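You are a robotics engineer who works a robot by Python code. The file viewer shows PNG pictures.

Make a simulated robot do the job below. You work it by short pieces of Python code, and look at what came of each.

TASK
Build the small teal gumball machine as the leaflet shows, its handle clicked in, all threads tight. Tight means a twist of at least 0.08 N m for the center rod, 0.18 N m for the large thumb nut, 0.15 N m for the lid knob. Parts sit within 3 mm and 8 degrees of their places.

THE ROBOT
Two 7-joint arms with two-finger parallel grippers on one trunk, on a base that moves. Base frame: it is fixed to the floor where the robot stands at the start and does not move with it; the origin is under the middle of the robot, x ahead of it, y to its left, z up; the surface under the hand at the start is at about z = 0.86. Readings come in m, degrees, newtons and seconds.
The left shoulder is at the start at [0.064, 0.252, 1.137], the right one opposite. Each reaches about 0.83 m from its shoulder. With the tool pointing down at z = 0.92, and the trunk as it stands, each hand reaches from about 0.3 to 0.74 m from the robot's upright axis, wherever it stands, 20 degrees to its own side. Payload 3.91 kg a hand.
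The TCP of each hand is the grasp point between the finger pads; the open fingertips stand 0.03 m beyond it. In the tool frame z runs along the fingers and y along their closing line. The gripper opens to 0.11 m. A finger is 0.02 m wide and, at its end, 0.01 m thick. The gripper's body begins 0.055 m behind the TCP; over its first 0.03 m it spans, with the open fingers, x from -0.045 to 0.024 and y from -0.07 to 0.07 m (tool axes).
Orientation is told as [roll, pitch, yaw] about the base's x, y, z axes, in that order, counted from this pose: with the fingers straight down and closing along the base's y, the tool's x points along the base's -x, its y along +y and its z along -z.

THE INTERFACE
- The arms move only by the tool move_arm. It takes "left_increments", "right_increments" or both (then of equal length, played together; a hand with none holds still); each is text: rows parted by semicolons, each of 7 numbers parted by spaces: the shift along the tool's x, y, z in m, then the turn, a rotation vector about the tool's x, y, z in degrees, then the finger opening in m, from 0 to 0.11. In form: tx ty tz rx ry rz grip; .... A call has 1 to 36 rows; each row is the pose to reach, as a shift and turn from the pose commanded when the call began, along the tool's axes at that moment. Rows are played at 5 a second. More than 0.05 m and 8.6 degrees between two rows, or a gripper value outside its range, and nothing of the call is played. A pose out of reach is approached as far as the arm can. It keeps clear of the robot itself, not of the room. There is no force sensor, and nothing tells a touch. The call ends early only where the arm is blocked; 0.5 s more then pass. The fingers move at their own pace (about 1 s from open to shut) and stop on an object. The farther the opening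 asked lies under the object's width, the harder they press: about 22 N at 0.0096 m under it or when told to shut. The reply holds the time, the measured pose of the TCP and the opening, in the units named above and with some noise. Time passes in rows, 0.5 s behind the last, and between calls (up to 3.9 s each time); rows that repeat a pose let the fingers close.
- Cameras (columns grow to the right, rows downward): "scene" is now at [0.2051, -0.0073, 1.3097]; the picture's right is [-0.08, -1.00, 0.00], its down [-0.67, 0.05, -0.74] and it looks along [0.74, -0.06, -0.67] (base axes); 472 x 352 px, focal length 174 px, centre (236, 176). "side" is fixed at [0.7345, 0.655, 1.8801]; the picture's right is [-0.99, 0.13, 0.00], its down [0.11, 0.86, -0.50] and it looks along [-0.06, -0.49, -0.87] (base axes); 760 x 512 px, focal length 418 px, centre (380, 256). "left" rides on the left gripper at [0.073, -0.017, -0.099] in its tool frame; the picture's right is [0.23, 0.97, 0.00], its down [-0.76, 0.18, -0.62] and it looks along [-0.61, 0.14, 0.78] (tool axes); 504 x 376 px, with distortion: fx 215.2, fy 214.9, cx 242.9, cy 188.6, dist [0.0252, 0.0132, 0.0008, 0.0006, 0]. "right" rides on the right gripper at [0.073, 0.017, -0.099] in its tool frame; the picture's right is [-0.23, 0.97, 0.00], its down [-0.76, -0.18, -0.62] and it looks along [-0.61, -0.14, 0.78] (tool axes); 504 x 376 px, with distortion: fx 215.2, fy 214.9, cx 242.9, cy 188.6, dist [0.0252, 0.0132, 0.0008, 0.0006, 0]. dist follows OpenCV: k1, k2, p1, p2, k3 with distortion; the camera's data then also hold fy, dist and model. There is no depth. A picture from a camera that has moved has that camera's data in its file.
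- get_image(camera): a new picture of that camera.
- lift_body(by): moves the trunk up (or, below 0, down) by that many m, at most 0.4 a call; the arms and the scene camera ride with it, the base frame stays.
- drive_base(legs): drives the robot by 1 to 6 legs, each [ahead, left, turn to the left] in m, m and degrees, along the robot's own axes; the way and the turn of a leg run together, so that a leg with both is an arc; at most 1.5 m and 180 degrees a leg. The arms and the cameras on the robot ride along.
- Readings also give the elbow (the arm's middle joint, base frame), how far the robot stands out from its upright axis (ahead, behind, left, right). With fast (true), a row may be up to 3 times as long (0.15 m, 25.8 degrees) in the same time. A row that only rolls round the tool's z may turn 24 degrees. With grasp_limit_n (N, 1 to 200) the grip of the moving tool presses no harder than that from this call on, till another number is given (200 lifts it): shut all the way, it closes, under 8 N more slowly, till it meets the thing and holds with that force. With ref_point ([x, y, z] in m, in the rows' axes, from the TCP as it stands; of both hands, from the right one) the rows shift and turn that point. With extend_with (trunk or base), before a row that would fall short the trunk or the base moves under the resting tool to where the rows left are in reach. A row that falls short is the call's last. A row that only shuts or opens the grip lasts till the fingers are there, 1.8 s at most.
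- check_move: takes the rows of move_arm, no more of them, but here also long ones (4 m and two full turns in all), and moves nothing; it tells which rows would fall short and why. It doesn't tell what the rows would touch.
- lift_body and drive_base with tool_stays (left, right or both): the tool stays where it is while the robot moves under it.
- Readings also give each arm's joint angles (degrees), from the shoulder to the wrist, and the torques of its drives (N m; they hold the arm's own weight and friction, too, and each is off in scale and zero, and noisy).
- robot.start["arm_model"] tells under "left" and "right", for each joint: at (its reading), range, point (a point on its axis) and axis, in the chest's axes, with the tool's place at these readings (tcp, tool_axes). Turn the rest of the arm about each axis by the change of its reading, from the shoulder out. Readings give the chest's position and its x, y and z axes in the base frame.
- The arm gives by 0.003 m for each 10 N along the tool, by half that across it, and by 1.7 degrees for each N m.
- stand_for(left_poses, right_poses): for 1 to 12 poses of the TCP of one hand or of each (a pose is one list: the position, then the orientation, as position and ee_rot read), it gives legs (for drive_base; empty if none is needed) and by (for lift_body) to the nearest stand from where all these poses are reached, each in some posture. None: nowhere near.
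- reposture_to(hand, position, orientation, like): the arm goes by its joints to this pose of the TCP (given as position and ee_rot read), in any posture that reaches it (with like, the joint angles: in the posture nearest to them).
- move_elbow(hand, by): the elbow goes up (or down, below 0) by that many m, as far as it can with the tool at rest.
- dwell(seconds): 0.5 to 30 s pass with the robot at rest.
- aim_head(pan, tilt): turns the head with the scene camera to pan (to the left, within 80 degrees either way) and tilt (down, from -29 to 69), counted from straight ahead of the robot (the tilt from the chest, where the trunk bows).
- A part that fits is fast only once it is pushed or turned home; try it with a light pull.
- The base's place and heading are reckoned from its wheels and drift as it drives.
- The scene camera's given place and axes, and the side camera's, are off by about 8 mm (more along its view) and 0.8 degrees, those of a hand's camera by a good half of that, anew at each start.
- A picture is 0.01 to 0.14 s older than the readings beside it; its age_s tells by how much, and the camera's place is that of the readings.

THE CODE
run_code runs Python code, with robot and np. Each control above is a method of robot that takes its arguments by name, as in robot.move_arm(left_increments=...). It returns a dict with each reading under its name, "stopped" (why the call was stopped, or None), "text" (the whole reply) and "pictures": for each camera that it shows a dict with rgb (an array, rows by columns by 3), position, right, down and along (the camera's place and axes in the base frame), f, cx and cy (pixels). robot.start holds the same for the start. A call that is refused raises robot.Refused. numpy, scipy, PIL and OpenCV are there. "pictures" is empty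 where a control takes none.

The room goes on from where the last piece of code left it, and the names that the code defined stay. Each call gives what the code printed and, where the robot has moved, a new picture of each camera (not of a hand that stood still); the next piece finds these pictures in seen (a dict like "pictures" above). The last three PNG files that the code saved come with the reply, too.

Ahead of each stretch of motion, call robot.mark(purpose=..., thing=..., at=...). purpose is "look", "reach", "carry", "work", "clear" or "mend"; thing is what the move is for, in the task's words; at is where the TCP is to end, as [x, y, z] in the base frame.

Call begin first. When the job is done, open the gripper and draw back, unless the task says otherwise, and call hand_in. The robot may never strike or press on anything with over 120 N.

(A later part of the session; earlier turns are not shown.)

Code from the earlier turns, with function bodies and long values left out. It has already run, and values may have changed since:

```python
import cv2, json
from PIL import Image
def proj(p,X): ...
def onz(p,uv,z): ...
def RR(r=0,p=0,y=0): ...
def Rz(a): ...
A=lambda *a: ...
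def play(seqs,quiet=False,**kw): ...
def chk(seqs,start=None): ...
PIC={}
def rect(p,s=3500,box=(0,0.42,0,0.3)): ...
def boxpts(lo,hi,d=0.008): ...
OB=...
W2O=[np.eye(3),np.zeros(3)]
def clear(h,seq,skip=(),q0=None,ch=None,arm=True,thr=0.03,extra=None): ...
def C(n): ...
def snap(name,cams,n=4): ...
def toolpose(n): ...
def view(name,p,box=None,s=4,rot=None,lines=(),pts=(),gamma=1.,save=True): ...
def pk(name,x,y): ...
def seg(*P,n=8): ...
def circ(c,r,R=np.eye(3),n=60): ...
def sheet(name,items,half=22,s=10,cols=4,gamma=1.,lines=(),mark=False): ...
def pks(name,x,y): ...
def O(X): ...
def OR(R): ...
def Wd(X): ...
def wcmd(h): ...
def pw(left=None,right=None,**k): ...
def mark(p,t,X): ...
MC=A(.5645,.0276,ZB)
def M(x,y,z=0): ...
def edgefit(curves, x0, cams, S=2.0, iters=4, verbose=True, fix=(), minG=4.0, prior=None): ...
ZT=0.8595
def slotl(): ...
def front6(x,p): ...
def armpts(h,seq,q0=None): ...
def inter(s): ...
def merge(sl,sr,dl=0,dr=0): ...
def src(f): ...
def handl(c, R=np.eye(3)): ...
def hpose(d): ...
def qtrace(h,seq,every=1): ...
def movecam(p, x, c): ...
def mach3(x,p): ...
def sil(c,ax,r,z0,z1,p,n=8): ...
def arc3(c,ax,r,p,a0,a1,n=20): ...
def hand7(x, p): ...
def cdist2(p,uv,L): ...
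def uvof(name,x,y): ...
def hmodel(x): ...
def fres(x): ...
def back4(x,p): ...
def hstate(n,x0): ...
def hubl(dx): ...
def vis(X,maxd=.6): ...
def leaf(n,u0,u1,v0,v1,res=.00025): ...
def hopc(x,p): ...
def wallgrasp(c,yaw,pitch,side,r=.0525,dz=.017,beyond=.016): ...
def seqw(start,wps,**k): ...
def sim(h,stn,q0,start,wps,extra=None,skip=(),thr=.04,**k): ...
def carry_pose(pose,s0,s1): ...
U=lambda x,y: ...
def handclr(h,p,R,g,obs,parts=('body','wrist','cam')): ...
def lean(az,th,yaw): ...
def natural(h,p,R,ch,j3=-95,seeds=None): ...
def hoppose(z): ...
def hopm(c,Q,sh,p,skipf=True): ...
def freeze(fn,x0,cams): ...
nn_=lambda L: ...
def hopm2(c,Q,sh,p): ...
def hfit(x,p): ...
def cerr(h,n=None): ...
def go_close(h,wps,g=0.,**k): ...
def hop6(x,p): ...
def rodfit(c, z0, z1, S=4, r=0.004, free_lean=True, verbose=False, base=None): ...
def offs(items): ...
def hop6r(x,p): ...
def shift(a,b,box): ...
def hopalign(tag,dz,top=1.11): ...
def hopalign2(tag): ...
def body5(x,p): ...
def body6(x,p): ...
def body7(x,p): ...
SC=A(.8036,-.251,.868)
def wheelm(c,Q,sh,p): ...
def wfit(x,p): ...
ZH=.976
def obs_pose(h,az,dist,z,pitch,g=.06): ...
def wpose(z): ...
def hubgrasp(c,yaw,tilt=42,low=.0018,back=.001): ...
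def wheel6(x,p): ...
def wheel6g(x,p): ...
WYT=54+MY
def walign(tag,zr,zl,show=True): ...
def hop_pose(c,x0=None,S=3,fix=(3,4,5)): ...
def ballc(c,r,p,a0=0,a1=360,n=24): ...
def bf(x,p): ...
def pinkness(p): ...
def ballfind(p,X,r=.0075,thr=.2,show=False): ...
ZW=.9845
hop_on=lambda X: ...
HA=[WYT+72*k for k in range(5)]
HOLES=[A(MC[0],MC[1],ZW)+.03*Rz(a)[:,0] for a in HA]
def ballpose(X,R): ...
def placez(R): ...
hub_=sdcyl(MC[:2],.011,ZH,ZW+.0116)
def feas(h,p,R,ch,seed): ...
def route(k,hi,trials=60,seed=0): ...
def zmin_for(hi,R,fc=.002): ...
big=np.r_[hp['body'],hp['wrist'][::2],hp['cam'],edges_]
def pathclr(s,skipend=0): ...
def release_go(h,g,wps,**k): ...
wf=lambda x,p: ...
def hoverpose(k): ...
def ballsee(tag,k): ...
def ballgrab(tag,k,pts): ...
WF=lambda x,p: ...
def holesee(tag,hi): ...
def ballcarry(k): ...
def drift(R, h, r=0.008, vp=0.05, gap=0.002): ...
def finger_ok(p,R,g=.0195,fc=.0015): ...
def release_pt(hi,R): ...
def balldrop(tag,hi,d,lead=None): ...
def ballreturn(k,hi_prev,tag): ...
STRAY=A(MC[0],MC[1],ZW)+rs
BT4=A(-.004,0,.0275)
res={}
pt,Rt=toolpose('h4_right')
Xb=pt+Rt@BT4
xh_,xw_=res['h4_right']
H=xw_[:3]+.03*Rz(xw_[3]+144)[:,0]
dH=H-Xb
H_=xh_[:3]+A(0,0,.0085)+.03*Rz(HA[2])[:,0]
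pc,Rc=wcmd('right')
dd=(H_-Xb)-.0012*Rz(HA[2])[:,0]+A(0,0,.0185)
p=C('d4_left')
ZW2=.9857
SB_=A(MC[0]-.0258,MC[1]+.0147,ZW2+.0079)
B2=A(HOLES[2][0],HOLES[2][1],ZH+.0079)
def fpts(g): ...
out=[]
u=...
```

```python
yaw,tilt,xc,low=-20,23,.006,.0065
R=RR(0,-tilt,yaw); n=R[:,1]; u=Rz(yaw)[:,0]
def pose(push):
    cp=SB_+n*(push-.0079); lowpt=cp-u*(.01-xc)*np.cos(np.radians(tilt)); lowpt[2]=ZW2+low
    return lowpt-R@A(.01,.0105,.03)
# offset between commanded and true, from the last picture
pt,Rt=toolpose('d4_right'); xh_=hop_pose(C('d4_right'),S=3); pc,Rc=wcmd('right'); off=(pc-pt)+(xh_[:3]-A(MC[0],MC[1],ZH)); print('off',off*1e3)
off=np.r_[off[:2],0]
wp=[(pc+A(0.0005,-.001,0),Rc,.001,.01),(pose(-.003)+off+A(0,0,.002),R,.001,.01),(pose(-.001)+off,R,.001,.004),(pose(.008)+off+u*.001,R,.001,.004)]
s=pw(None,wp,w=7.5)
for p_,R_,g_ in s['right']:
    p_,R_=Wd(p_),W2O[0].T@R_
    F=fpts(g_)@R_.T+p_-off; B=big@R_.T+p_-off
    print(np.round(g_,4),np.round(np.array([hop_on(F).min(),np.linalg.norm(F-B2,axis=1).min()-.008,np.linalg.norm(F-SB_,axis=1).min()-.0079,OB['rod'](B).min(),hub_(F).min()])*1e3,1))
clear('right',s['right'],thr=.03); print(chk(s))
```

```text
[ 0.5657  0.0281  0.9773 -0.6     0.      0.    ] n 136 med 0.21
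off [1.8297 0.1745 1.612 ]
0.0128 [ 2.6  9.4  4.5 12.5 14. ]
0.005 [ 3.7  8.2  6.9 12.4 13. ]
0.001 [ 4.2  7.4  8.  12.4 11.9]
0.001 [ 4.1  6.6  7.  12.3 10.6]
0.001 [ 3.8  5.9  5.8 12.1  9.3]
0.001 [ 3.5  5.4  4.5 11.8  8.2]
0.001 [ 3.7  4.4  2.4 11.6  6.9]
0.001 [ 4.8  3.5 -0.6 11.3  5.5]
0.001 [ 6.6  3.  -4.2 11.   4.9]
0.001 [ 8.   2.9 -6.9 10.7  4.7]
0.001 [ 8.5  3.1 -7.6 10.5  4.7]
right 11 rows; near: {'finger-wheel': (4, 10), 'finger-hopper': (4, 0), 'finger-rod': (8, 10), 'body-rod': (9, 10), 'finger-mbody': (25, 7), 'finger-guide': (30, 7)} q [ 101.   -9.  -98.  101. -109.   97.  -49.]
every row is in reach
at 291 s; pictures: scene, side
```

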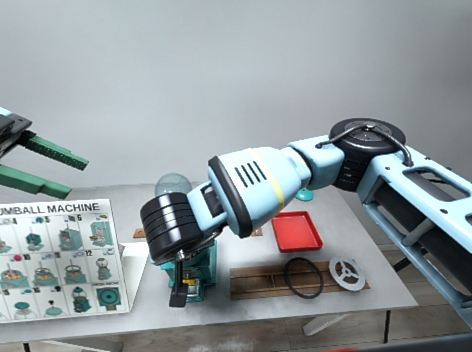

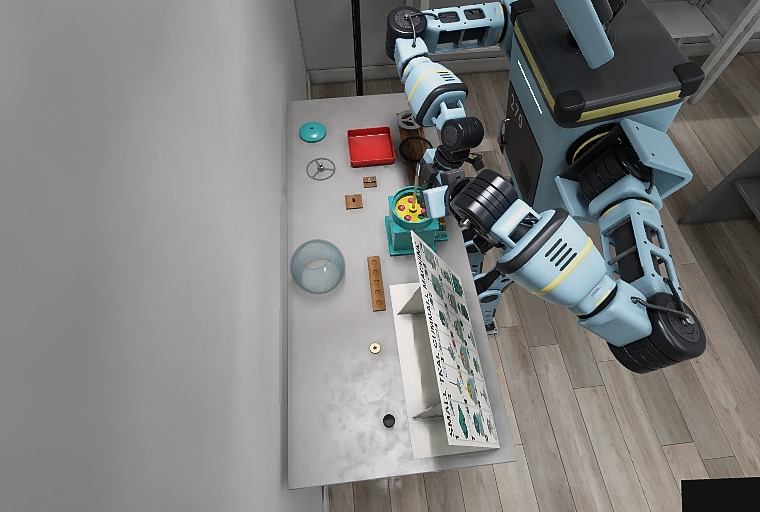

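```python
mark('mend','gumball 1',pose(.008)); play(s)
snap('n0',['right','left'],n=5)
p=C('n0_right'); view('v1',p,(130,20,370,240),s=5,rot=True,gamma=.8)
p=C('n0_left'); u_=proj(p,M(0,0,.11)); view('v2',p,(u_[0]-70,0,u_[0]+70,u_[1]+60),s=7,rot=True)
```

```text
right pos [0.532  0.0332 1.0231] rot [-0.1, -22.9, -20.3] grip 0.0 | err mm [-0.3  0.9 -0.6] deg [-0.05  0.13 -0.3 ]
   q [101.4, -9.7, -98.3, 100.5, -108.4, 96.8, -49.1] tau [13.34, -0.1, 8.27, 0.31, -0.39, 0.05, 0.1] elbow [0.5402, -0.2343, 1.2408]
   t 293.3 base [0.199, -0.0714, 0.4] chest [0.1978, -0.0698, 1.2494] trunk [-0.498, 0.016]
at 293 s; pictures: scene, right, side, v1.png, v2.png
```

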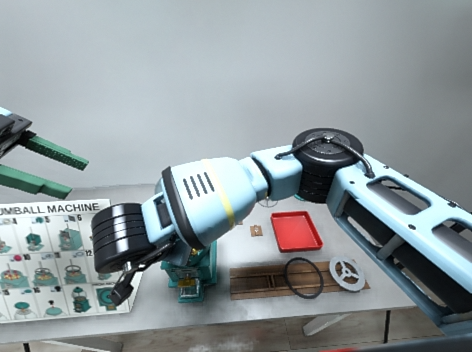

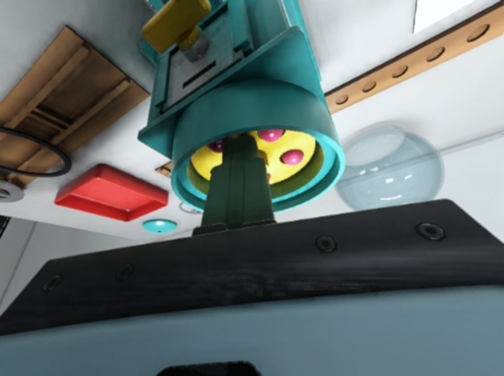

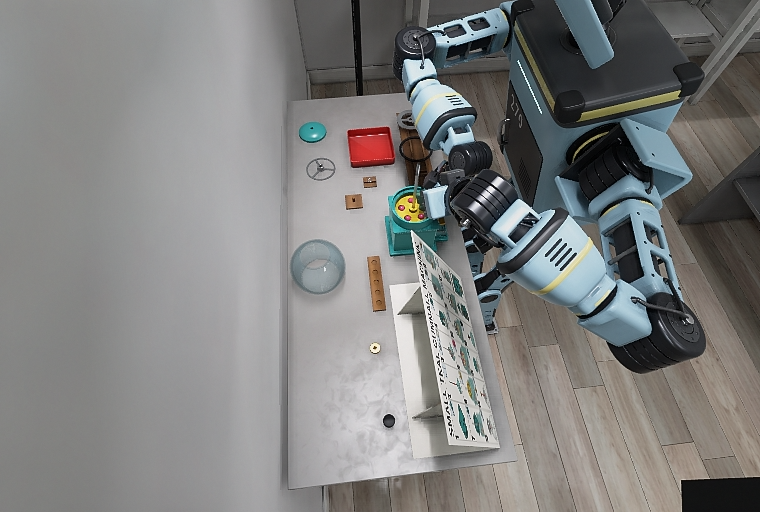

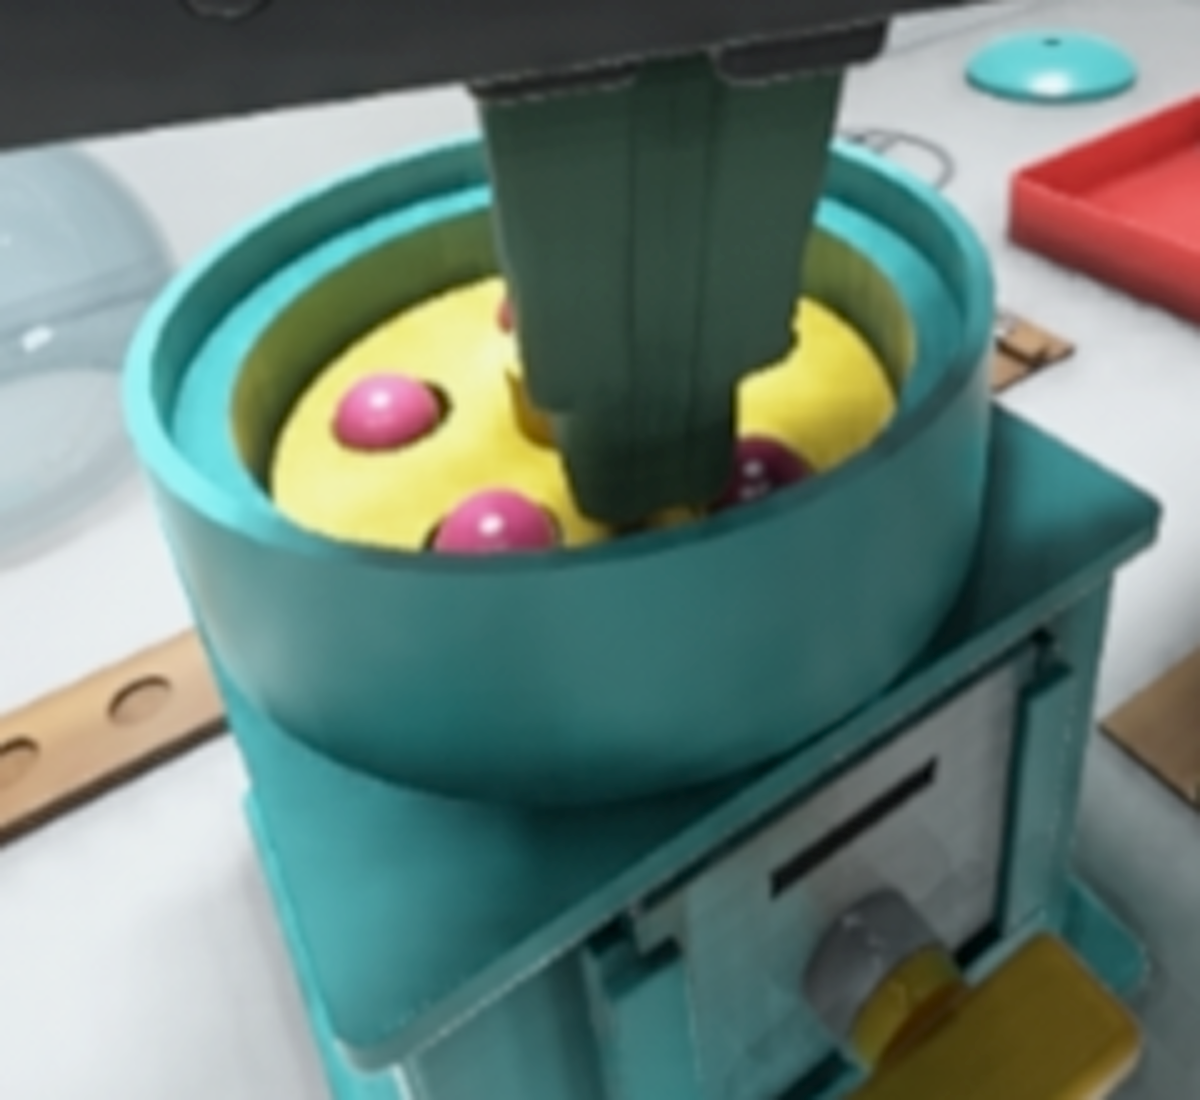

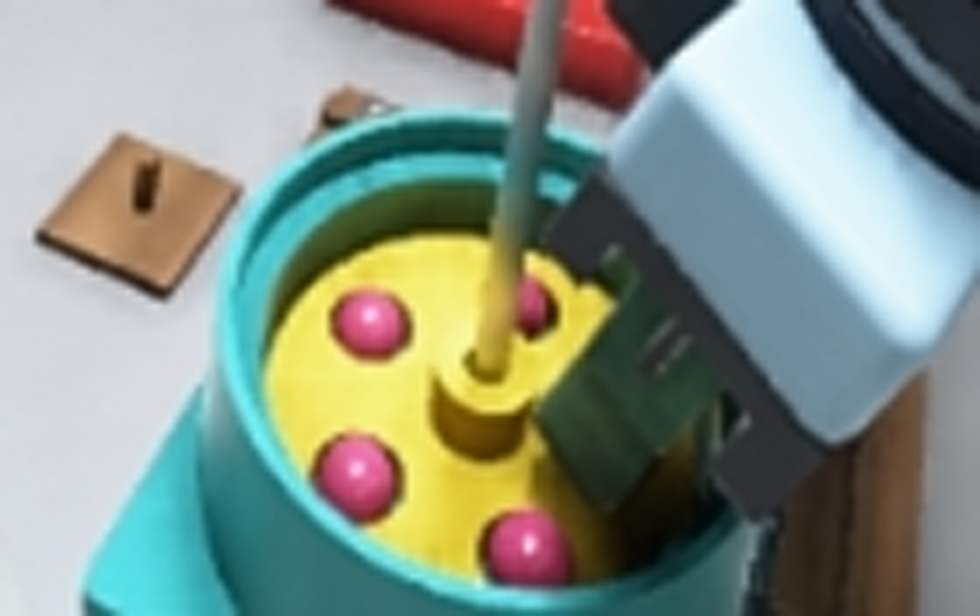

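```python
print(SC); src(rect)
its=[]
for n in PIC:
    try:
        p=C(n); X=A(.8036,-.251,.87); 
        if (X-p['position'])@p['along']<.03: continue
        u=proj(p,X); h,w=p['rgb'].shape[:2]; d=np.linalg.norm(X-p['position'])
        if 25<u[0]<w-25 and 25<u[1]<h-25 and d<.36 and (p['cam'] not in('left','right') or u[1]<215): its.append((round(d,3),n,np.round(u)))
    except Exception as e: pass
print(sorted(its,key=lambda t:t[0]))
sheet('v1',[(n,A(.8036,-.251,.87)) for d,n,u in sorted(its,key=lambda t:t[0])[:6]],half=55,s=4,cols=3)
```

```text
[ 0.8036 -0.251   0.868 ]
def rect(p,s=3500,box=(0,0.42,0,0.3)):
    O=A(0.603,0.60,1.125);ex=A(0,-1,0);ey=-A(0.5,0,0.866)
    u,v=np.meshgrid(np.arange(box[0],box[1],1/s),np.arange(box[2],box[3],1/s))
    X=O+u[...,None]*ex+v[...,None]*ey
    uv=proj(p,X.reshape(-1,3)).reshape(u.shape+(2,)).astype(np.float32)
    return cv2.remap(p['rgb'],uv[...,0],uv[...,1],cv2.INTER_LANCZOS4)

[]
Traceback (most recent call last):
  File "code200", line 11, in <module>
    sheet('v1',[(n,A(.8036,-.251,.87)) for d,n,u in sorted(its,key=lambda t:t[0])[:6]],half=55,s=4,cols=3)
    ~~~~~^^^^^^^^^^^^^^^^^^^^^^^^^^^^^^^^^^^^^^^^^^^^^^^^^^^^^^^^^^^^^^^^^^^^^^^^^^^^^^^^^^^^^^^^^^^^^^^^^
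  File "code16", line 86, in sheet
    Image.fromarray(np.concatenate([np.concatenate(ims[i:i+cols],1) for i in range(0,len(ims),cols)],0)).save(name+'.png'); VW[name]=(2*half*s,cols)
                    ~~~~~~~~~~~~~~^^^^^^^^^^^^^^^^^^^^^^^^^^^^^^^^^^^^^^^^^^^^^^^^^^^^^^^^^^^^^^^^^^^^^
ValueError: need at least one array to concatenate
at 293 s; pictures: none, as the robot has not moved
```

```python
def bestviews(X,dmax=.6,m=20,cams=('left','right')):
    its=[]
    for n in PIC:
        if PIC[n].get('cam') not in cams: continue
        p=C(n); v=X-p['position']
        if v@p['along']<.5*np.linalg.norm(v): continue
        u=proj(p,X); h,w=p['rgb'].shape[:2]; d=np.linalg.norm(v)
        if m<u[0]<w-m and m<u[1]<h-m and d<dmax and (p['cam'] not in('left','right') or u[1]<215): its.append((round(float(d),3),n,np.round(u).tolist(),round(float(np.degrees(np.arcsin(-v[2]/d))))))
    return sorted(its,key=lambda t:t[0])
its=bestviews(SC); print(its[:20])
sheet('v1',[(t[1],SC) for t in its[:12]],half=36,s=4,cols=4)
print([n for n in PIC if 'leaf' in n or n.startswith('L')], list(PIC)[:40])
```

```text
[(0.374, 'h1_right', [338.0, 151.0], 65), (0.417, 'a2_right', [153.0, 116.0], 60), (0.417, 'a3_right', [152.0, 116.0], 60), (0.437, 'k1_right', [130.0, 179.0], 50), (0.486, 'a1_right', [152.0, 76.0], 67), (0.504, 'd4_right', [81.0, 195.0], 27), (0.515, 'h4_right', [85.0, 186.0], 29), (0.521, 'e1_left', [27.0, 132.0], 21), (0.535, 'n0_right', [197.0, 209.0], 24), (0.538, 'f11_right', [125.0, 139.0], 13), (0.538, 'h0_right', [125.0, 139.0], 13), (0.542, 'f10_right', [123.0, 132.0], 15), (0.543, 'f9_right', [123.0, 128.0], 15), (0.544, 'f5_right', [122.0, 126.0], 16), (0.544, 'f6_right', [123.0, 127.0], 16), (0.544, 'f8_right', [123.0, 128.0], 15), (0.544, 'i9_left', [355.0, 183.0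], 20), (0.545, 'f3_right', [122.0, 124.0], 16), (0.545, 'f4_right', [121.0, 123.0], 16), (0.545, 'f7_right', [123.0, 129.0], 15)]
[] ['s0_scene', 's0_side', 's0_left', 's0_right', 'l1_left', 'l2_left', 's1_scene', 's1_right', 's1_left', 's2_left', 's2_scene', 'a0_scene', 'a0_left', 'a0_right', 'a1_scene', 'a1_right', 'a1_side', 'a2_right', 'a3_right', 'a3_left', 'a4_right', 'a4_left', 'a4_scene', 'a4_side', 'a5_left', 'a6_left', 'a6_right', 'a7_left', 'a8_left', 'a8_right', 'a9_right', 'a10_right', 'a11_right', 'a12_right', 'a13_right', 'a14_right', 'a15_right', 'b0_left', 'b0_right', 'b0_scene']
at 293 s; pictures: v1.png
```

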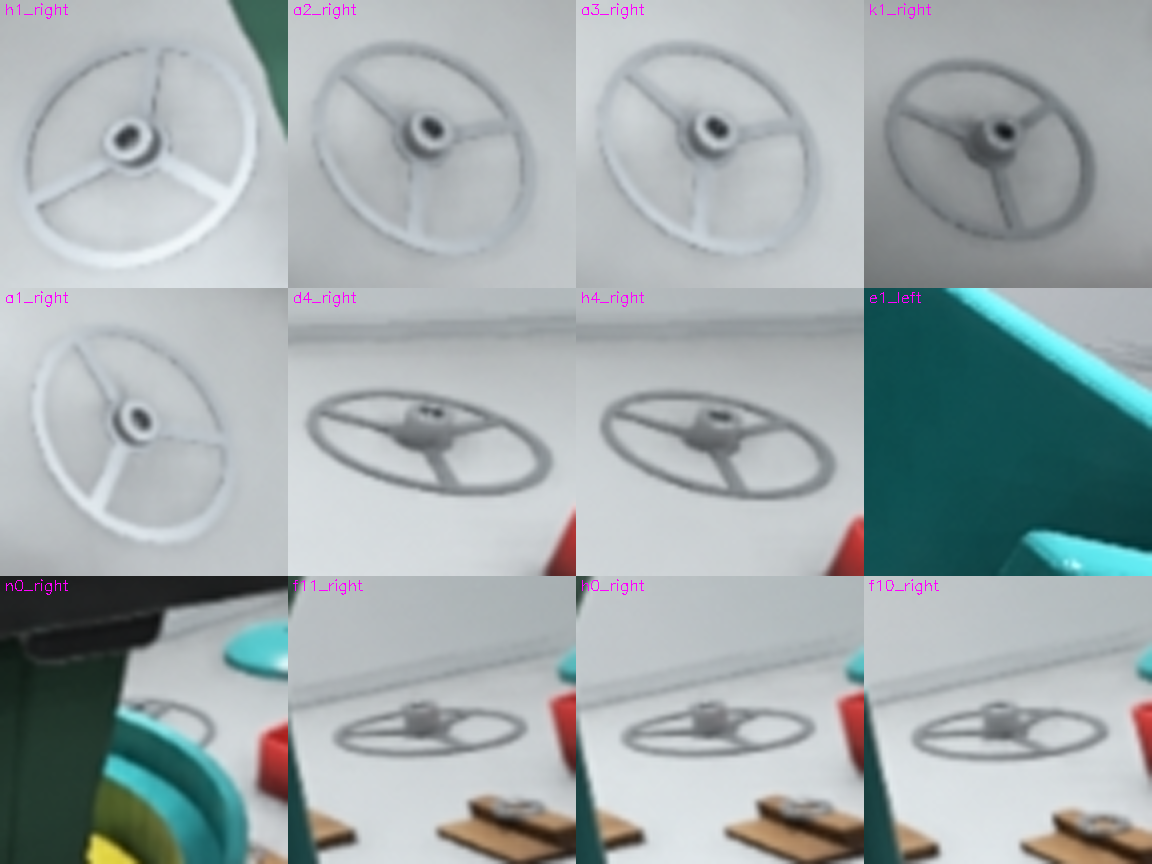

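```python
LX=A(0.603,0.60,1.125)+.21*A(0,-1,0)-.2*A(.5,0,.866)
its=bestviews(LX,dmax=.6,m=20,cams=('left','right','scene')); print(its[:14])
ims=[rect(C(n),s=3600,box=(0,.42,.1,.3)) for n in('l1_left','l2_left')]
Image.fromarray(np.concatenate(ims,0)).save('v1.png')
```

```text
[(0.313, 's0_left', [295.0, 122.0], 65), (0.499, 'a10_right', [427.0, 195.0], 35), (0.5, 'j0_scene', [176.0, 291.0], 68), (0.501, 'a6_right', [426.0, 194.0], 36), (0.501, 'a8_right', [426.0, 194.0], 36), (0.501, 'i1_scene', [177.0, 290.0], 68), (0.501, 'i4_scene', [176.0, 290.0], 68), (0.51, 'a4_right', [421.0, 188.0], 37), (0.519, 'd1_scene', [141.0, 303.0], 64), (0.521, 'd4_scene', [142.0, 302.0], 64), (0.547, 'h3_scene', [156.0, 257.0], 58), (0.547, 'k1_scene', [156.0, 257.0], 58), (0.547, 'k3_scene', [156.0, 257.0], 58), (0.547, 'k4_scene', [156.0, 257.0], 58)]
at 293 s; pictures: v1.png
```

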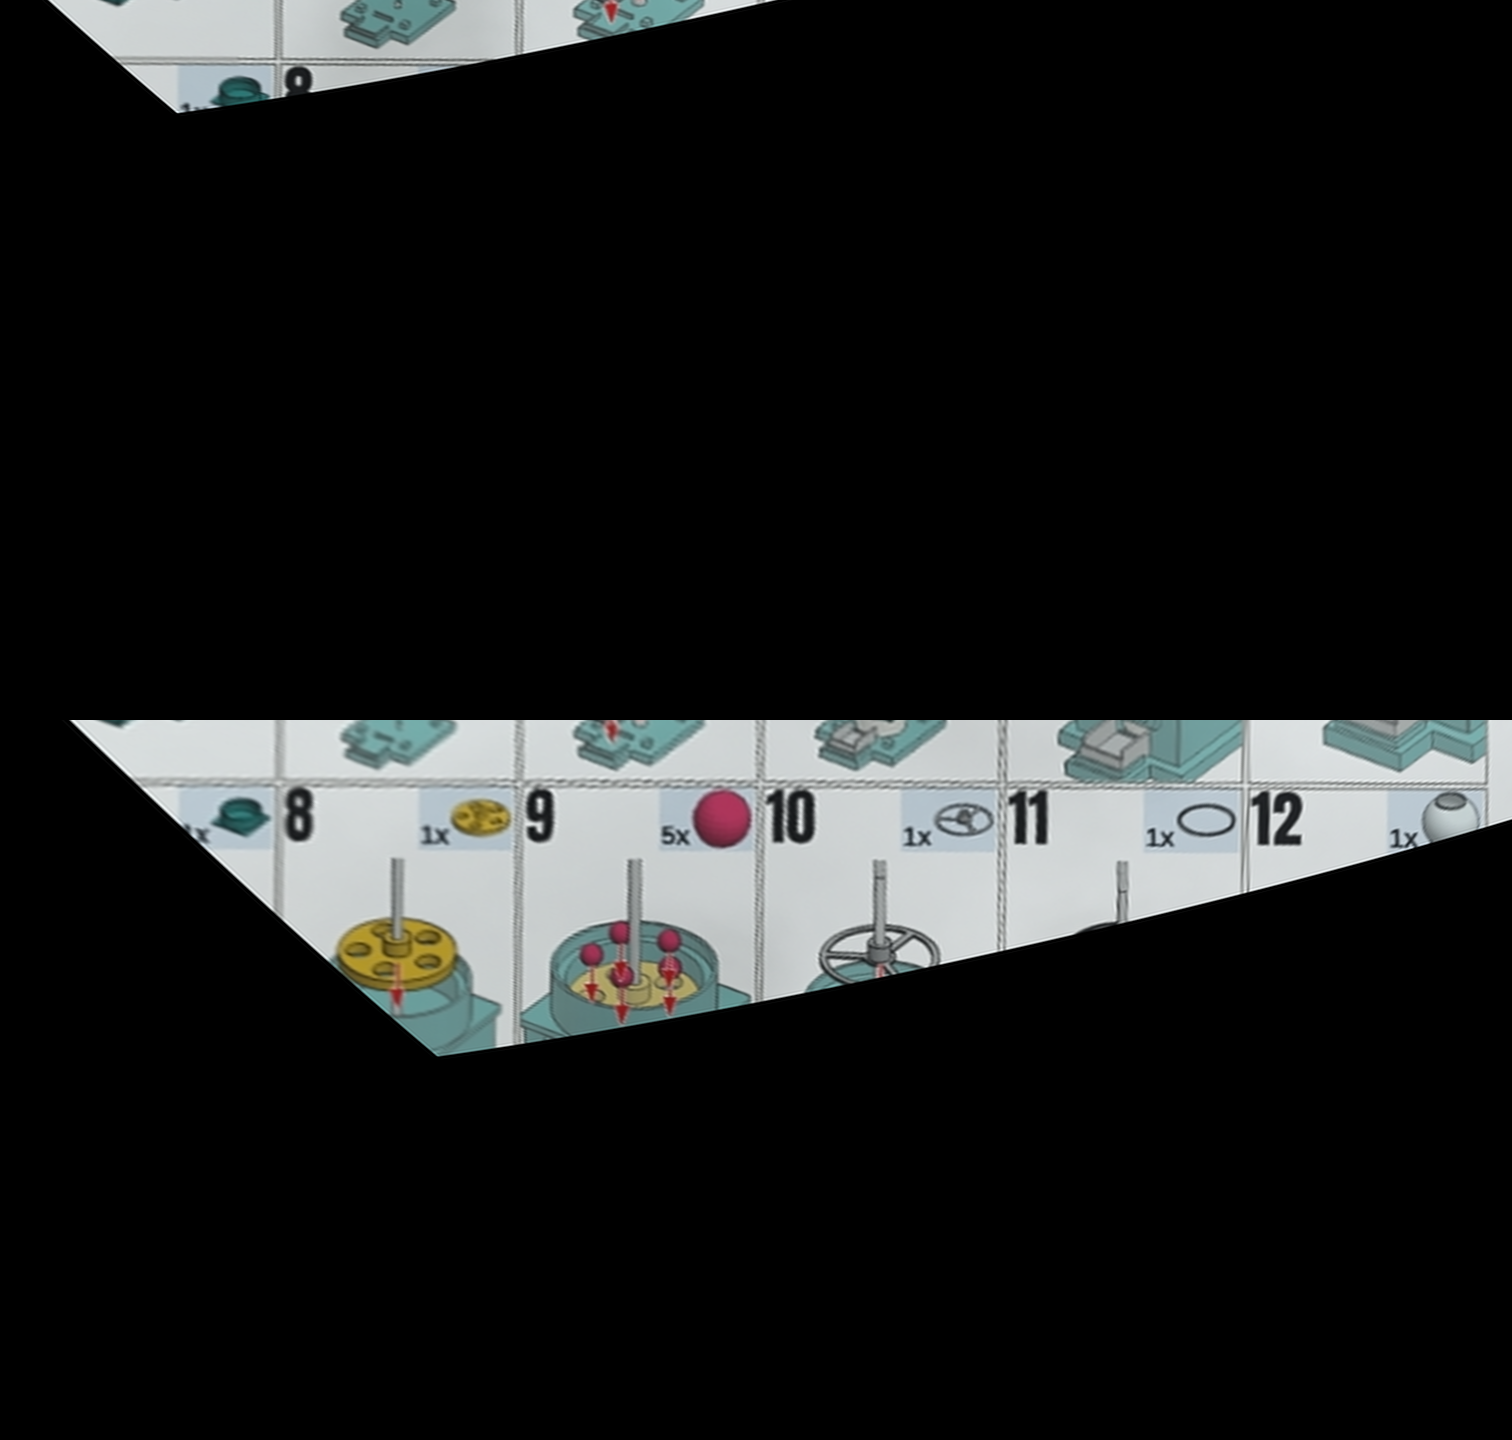

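```python
im=rect(C('s0_left'),s=3800,box=(0,.42,.11,.31)); 
im2=rect(C('j0_scene'),s=3800,box=(0,.42,.11,.31))
Image.fromarray(np.concatenate([im,im2],0)).save('v1.png')
```

```text
at 293 s; pictures: v1.png
```

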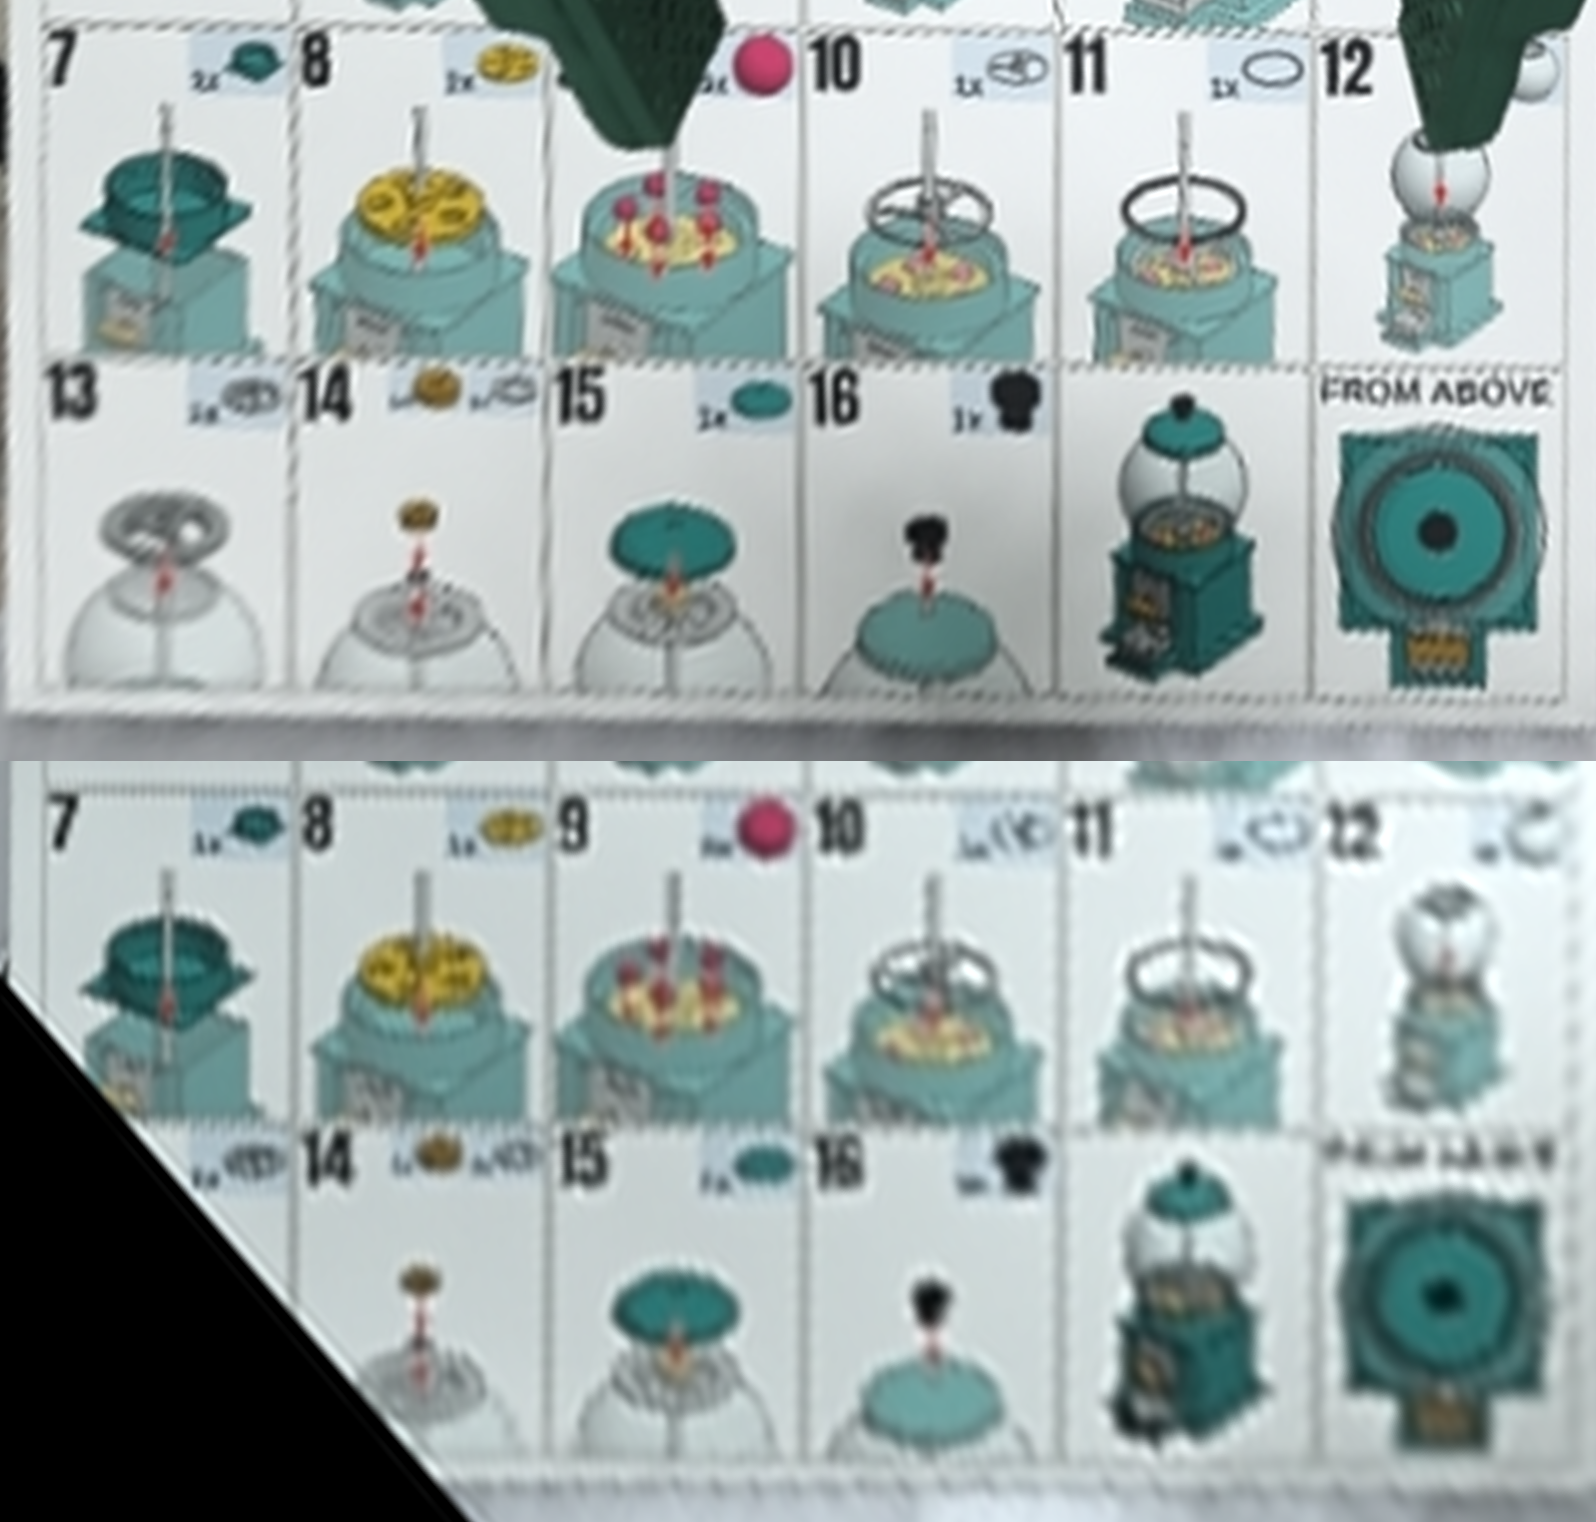

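```python
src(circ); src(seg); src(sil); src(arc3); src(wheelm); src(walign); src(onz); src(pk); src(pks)
def topview(n,c,z,half=.06,s=3500):
    p=C(n); u,v=np.meshgrid(np.arange(half,-half,-1/s),np.arange(half,-half,-1/s))
    X=np.stack([c[0]+v,c[1]+u,np.full_like(u,z)],-1); uv=proj(p,X.reshape(-1,3)).reshape(u.shape+(2,)).astype(np.float32)
    im=cv2.remap(p['rgb'],uv[...,0],uv[...,1],cv2.INTER_LANCZOS4).copy(); cv2.putText(im,n,(4,14),0,.5,(255,0,255),1)
    m=im.shape[0]//2; cv2.drawMarker(im,(m,m),(255,0,0),cv2.MARKER_CROSS,11,1); return im
def tops(name,ns,c,z,half=.06,s=3300,cols=3,stretch=True):
    ims=[topview(n,c,z,half,s) for n in ns]
    if stretch:
        ims=[np.clip((im-np.percentile(im,1))/(np.percentile(im,99.5)-np.percentile(im,1))*255,0,255).astype(np.uint8) for im in ims]
    while len(ims)%cols: ims.append(ims[0]*0)
    Image.fromarray(np.concatenate([np.concatenate(ims[i:i+cols],1) for i in range(0,len(ims),cols)],0)).save(name+'.png')
tops('v1',['h1_right','a2_right','k1_right','a1_right','h4_right','k0_right'],SC,ZT+.002)
```

```text
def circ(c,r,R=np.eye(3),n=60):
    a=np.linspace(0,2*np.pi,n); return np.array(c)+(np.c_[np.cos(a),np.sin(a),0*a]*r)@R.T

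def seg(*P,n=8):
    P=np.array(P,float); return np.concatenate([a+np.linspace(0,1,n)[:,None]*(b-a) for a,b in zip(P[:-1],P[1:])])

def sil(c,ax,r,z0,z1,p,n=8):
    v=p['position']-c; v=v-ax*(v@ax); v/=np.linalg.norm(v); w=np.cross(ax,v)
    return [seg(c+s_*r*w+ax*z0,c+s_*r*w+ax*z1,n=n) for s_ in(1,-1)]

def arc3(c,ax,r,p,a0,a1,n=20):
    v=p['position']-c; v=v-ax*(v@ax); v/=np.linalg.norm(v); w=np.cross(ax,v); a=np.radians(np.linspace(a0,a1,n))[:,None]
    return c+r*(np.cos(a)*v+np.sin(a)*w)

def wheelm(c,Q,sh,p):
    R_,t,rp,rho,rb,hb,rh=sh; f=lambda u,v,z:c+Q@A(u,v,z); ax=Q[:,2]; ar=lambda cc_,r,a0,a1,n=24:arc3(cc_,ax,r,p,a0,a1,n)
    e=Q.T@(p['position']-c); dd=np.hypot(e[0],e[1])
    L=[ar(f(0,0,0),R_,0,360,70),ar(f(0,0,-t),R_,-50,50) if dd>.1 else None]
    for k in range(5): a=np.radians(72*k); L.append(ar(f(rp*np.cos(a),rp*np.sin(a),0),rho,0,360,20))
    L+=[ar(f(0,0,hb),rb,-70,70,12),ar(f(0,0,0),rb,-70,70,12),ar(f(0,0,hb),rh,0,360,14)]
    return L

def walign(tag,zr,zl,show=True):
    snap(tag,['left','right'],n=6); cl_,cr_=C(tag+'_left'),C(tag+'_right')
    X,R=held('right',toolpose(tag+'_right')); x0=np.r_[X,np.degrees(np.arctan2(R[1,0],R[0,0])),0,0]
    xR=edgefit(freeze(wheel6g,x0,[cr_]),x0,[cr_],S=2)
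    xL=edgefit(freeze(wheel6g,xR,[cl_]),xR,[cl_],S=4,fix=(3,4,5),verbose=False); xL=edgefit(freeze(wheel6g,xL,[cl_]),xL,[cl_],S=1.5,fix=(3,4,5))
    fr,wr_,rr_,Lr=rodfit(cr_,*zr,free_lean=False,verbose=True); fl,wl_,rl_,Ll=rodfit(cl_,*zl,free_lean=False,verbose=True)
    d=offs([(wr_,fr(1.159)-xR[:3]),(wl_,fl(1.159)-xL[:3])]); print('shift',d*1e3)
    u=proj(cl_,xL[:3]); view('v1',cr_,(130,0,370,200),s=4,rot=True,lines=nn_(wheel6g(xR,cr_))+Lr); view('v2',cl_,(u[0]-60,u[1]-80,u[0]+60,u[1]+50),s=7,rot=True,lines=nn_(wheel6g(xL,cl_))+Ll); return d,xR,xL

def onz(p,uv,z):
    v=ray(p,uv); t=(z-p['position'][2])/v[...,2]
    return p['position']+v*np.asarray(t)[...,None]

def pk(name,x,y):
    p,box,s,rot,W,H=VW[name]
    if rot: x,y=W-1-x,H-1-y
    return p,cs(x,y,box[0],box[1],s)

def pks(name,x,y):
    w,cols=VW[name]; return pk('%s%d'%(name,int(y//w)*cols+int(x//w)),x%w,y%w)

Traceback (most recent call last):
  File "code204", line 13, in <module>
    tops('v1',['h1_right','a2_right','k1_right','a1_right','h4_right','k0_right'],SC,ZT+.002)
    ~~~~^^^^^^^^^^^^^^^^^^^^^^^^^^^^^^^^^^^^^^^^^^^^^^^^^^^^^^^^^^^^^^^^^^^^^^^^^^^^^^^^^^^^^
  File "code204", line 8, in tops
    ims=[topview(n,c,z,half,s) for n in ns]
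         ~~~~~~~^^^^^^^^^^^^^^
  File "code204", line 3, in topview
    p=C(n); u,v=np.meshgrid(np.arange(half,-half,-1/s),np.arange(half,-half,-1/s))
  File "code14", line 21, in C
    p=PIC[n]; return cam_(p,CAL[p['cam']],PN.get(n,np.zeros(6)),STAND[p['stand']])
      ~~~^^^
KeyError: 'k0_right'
at 293 s; pictures: none, as the robot has not moved
```

```python
print([n for n in PIC if n[0] in 'hijkw'])
tops('v1',['h1_right','a2_right','k1_right','a1_right','h4_right','s0_side'],SC,ZT+.002)
```

```text
['h0_scene', 'h0_side', 'h0_left', 'h0_right', 'h1_scene', 'h1_side', 'h1_left', 'h1_right', 'h2_left', 'h2_scene', 'h3_scene', 'h3_side', 'h3_left', 'h3_right', 'h4_left', 'h4_right', 'h5_left', 'h5_right', 'h6_left', 'h6_right', 'h7_left', 'h7_right', 'h7_scene', 'h7_side', 'h7b_left', 'h8_left', 'h9_left', 'h9_right', 'i0_scene', 'i0_side', 'i0_left', 'i0_right', 'i1_scene', 'i1_side', 'i1_left', 'i1_right', 'i2_left', 'i2_side', 'i3_left', 'i4_left', 'i4_right', 'i4_scene', 'i5_left', 'i5_right', 'i6_left', 'i6_right', 'i7_left', 'i7_right', 'i8_left', 'i8_right', 'i9_left', 'i9_right', 'j0_scene', 'j0_left', 'j0_right', 'j1_scene', 'j1_left', 'j1_right', 'j2_right', 'j3_right', 'j4_left', 'j4_right', 'j5_left', 'j5_right', 'j6_left', 'j6_right', 'j7_left', 'j7_right', 'j8_left', 'j8_right', 'k0_left', 'k0_scene', 'k1_scene', 'k1_left', 'k1_right', 'k2_right', 'k2g_right', 'k3_right', 'k3_scene', 'k4_right', 'k4_scene', 'k4_side', 'k5_right', 'k5_scene', 'k5_side', 'k5_left', 'k6_right', 'k6_scene', 'k6_side', 'k6_left', 'k7_right', 'k7g_right', 'k8_right', 'k8_scene', 'k9_right', 'k9_scene', 'k9_side', 'k10_right', 'k10g_right', 'k11_right', 'k11_scene', 'k12_right', 'k12_scene', 'k12_side', 'h4_scene']
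at 293 s; pictures: v1.png
```

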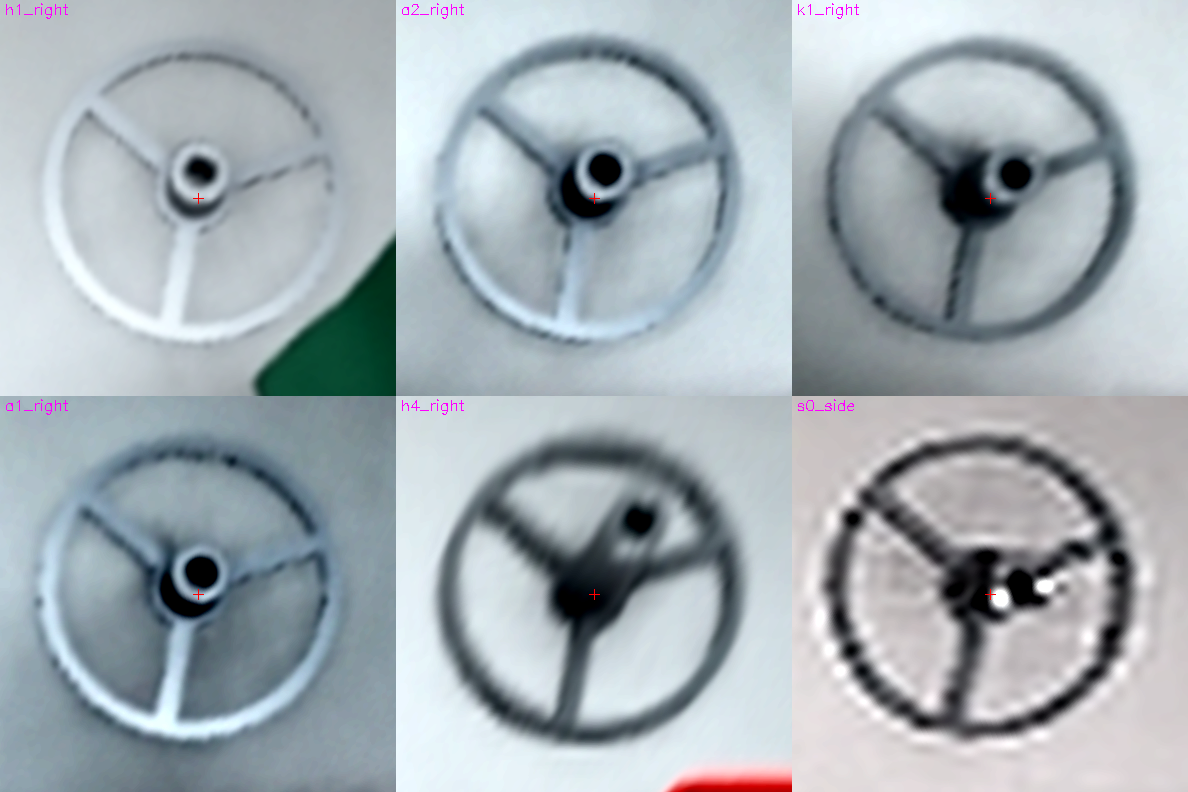

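```python
def springm(c,Q,sh,p,full=True):
    Ro,Ri,rb,hb,rh,sw=sh; f=lambda u,v,z:c+Q@A(u,v,z); ax=Q[:,2]; ar=lambda cc_,r,a0,a1,n=24:arc3(cc_,ax,r,p,a0,a1,n)
    L=[ar(c,Ro,100,260,40),ar(c,Ri,-80,80,40),ar(c-ax*.002,Ro,-80,80,40)]
    for k in range(3):
        Z=Q@Rz(120*k)
        for s_ in(1,-1): L.append(seg(c+Z@A(.017,s_*sw,-.0005),c+Z@A(.037,s_*sw,-.0005),n=10))
    L+=[ar(f(0,0,hb),rb,0,360,20),ar(f(0,0,hb),rh,0,360,14)]
    return L
cams=[C(n) for n in('h1_right','a2_right','k1_right','a1_right')]
fn=lambda x,p:springm(x[:3],Rz(x[3]),x[4:],p)
x0=np.r_[.8059,-.2484,ZT+.002,50.5,.0455,.0403,.0085,.013,.0046,.003]
xs_=edgefit(fn,x0,cams,S=1.3,fix=(2,),minG=2.5)
SC=xs_[:3].copy(); SY=xs_[3]; SSH=xs_[4:].copy()
sheet('v1',[(n,SC) for n in('h1_right','a2_right','k1_right','h4_right')],half=34,s=8,cols=2,lines=[circ(SC,SSH[0]),circ(SC+A(0,0,SSH[3]),SSH[2]),circ(SC+A(0,0,SSH[3]),SSH[4])]+[seg(SC,SC+.045*Rz(SY+120*k)[:,0]) for k in range(3)])
for yaw in(-30,-20,-10,0,15,30,45,60,70,80):
    p_,R_=hubgrasp(SC,yaw); print(yaw,end=' '); clear('right',[(O(p_),OR(R_),.03)],q0=A(95,20,-90,80,-100,60,-80),skip=('table','spring'),thr=.03)
for yaw in(-10,10,25,40,55,70):
    for z in(1.17,.9993):
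        p_,R_=hubgrasp(A(MC[0],MC[1],z),yaw); print('place',yaw,z,end=' '); clear('right',[(O(p_),OR(R_),.024)],q0=A(100,0,-98,110,-110,80,-80),skip=('wheel',),thr=.03)
```

```text
[ 0.8066 -0.2496  0.8615 49.52    0.0457  0.0412  0.0083  0.0109  0.0042  0.0028] n 741 med 0.29
-30 right 1 rows; near: {'cam-washer': (23, 0), 'body-tray': (25, 0)} q [  93.   19. -116.   80. -138.   70.  -67.]
-20 right 1 rows; near: {'cam-washer': (20, 0), 'body-tray': (25, 0)} q [  93.   24. -116.   84. -143.   65.  -73.]
-10 right 1 rows; near: {'cam-tray': (18, 0), 'cam-washer': (22, 0), 'body-tray': (26, 0)} q [  92.   28. -114.   87. -147.   58.  -81.]
0 right 1 rows; near: {'cam-tray': (3, 0)} q [  90.   32. -111.   89. -149.   51.  -91.]
15 right 1 rows; near: {'cam-tray': (-2, 0), 'body-tray': (29, 0)} q [  88.   37. -108.   89. -145.   39. -110.]
30 right 1 rows; near: {'cam-tray': (-2, 0), 'body-tray': (25, 0)} q [  87.   40. -107.   85. -129.   27. -138.]
45 right 1 rows; near: {'ik-err': (-8, 0), 'cam-tray': (-2, 0), 'body-tray': (25, 0)} q [ 104.   32. -137.   81.  -90.    4. -169.]
60 right 1 rows; near: {'ik-err': (-9, 0), 'cam-tray': (0, 0), 'body-tray': (25, 0)} q [ 105.   28. -144.   70. -161.  -21. -104.]
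70 right 1 rows; near: {'ik-err': (-17, 0), 'cam-tray': (7, 0), 'body-tray': (25, 0)} q [ 102.   26. -144.   62. -161.  -33. -110.]
80 right 1 rows; near: {'ik-err': (-26, 0), 'cam-lid': (17, 0), 'cam-tray': (26, 0), 'body-tray': (26, 0)} q [  98.   23. -144.   51. -161.  -45. -116.]
place -10 1.17 right 1 rows; near: {'finger-rod': (15, 0)} q [ 123.   -8.  -88.  105. -105.  106.  -60.]
place -10 0.9993 right 1 rows; near: {'finger-rod': (8, 0), 'body-rod': (13, 0), 'finger-hopper': (24, 0)} q [ 106.  -12. -106.  106. -123.  100.  -50.]
place 10 1.17 right 1 rows; near: {'finger-rod': (15, 0)} q [ 122.   -0.  -87.  115. -110.   95.  -75.]
place 10 0.9993 right 1 rows; near: {'finger-rod': (8, 0), 'body-rod': (13, 0), 'finger-hopper': (24, 0)} q [ 107.   -5. -107.  116. -131.   89.  -63.]
place 25 1.17 right 1 rows; near: {'finger-rod': (15, 0)} q [ 120.    6.  -87.  120. -113.   85.  -88.]
place 25 0.9993 right 1 rows; near: {'finger-rod': (8, 0), 'body-rod': (13, 0), 'finger-hopper': (24, 0)} q [ 106.    2. -108.  121. -137.   80.  -75.]
place 40 1.17 right 1 rows; near: {'finger-rod': (15, 0)} q [ 118.   13.  -86.  122. -112.   75. -104.]
place 40 0.9993 right 1 rows; near: {'finger-rod': (8, 0), 'body-rod': (13, 0), 'finger-hopper': (24, 0)} q [ 104.    9. -107.  123. -140.   68.  -91.]
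place 55 1.17 right 1 rows; near: {'finger-rod': (15, 0)} q [ 116.   18.  -85.  122. -108.   65. -123.]
place 55 0.9993 right 1 rows; near: {'finger-rod': (8, 0), 'body-rod': (13, 0), 'finger-hopper': (24, 0)} q [ 103.   16. -106.  123. -137.   55. -110.]
place 70 1.17 right 1 rows; near: {'finger-rod': (15, 0)} q [ 113.   21.  -84.  118.  -97.   57. -146.]
place 70 0.9993 right 1 rows; near: {'finger-rod': (8, 0), 'body-rod': (13, 0), 'finger-hopper': (24, 0)} q [ 104.   19. -106.  119. -126.   42. -132.]
at 293 s; pictures: v1.png
```

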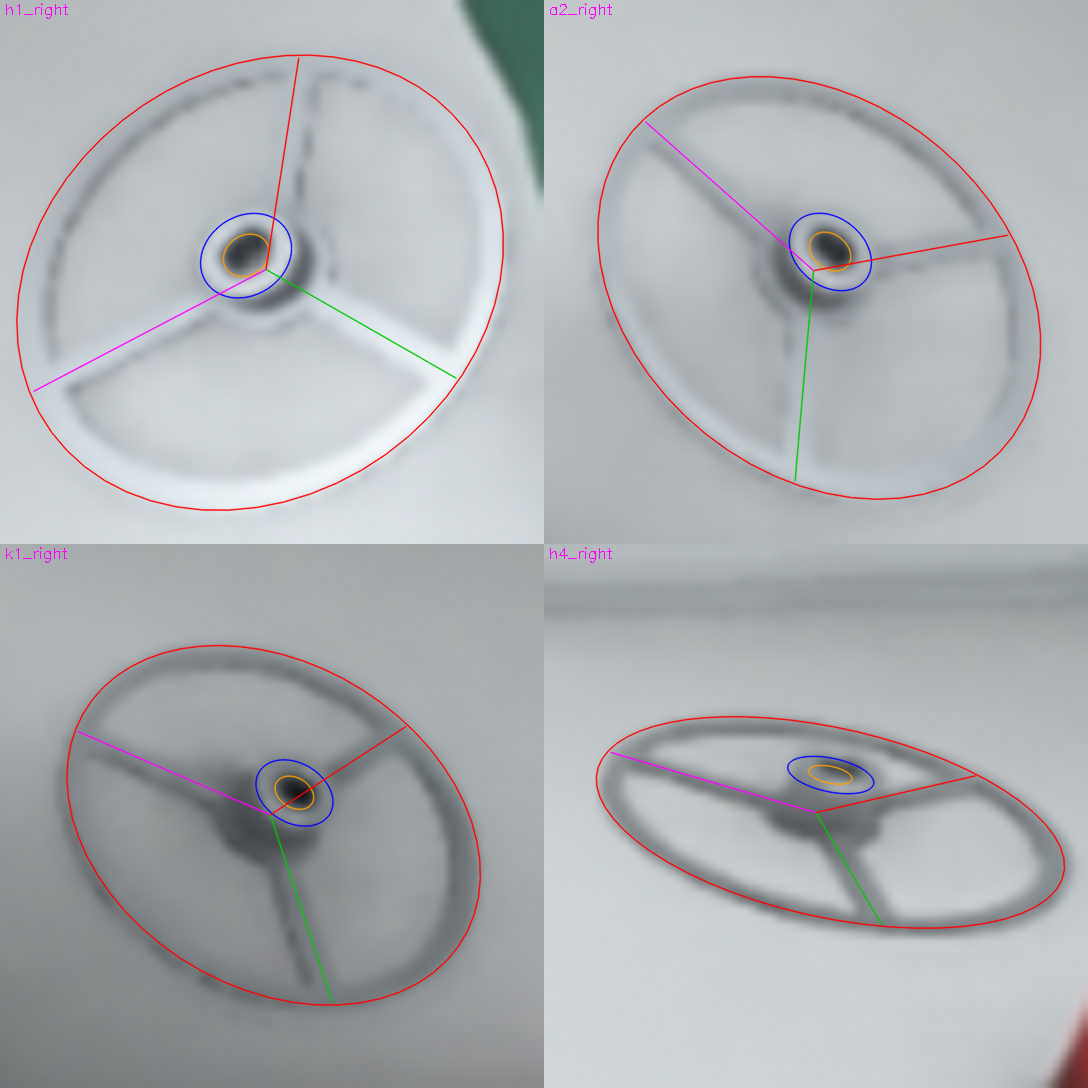

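```python
pc,Rc=wcmd('right'); PY=-18
pg,Rg=hubgrasp(SC,PY)
wp=[(pc+A(0,-.002,.04),Rc,.005,.02),(A(.52,-.07,1.075),RR(0,-30,-19),.02,.035),(A(.62,-.18,1.03),RR(0,-38,PY),.032,.04),(pg+A(-.02,0,.05),Rg,.032,.035),(pg+A(0,0,.022),Rg,.032,.015)]
s=pw(None,wp,w=7.5); clear('right',s['right'],skip=('table',),thr=.03); c=chk(s); print(c); assert 'every row' in c
mark('reach','spring ring',pg); play(s)
snap('p0',['right','scene','side','left'],n=6)
p=C('p0_right'); view('v1',p,(120,30,380,230),s=5,rot=True,lines=springm(SC,Rz(SY),SSH,p))
sheet('v2',[('p0_scene',M(0,0,.11)),('p0_left',M(0,0,.11))],half=38,s=8,cols=2)
```

```text
right 19 rows; near: {'finger-rod': (5, 2), 'body-rod': (7, 3), 'finger-spring': (9, 18), 'finger-wheel': (9, 0), 'finger-hopper': (12, 0)} q [  97.   25. -117.   87. -141.   64.  -74.]
every row is in reach
right pos [ 0.7931 -0.2485  0.9129] rot [-0.1, -42.0, -18.3] grip 0.032 | err mm [-0.  -0.3 -1.4] deg [-0.07  0.02 -0.32]
   q [99.3, 23.3, -121.5, 87.2, -138.9, 62.4, -71.4] tau [17.39, 0.0, 7.33, -0.52, -0.69, 0.05, 0.06] elbow [0.533, -0.4291, 1.2213]
   t 297.4 base [0.199, -0.0714, 0.4] chest [0.198, -0.0698, 1.2492] trunk [-0.498, 0.016]
at 297 s; pictures: scene, right, side, v1.png, v2.png
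```

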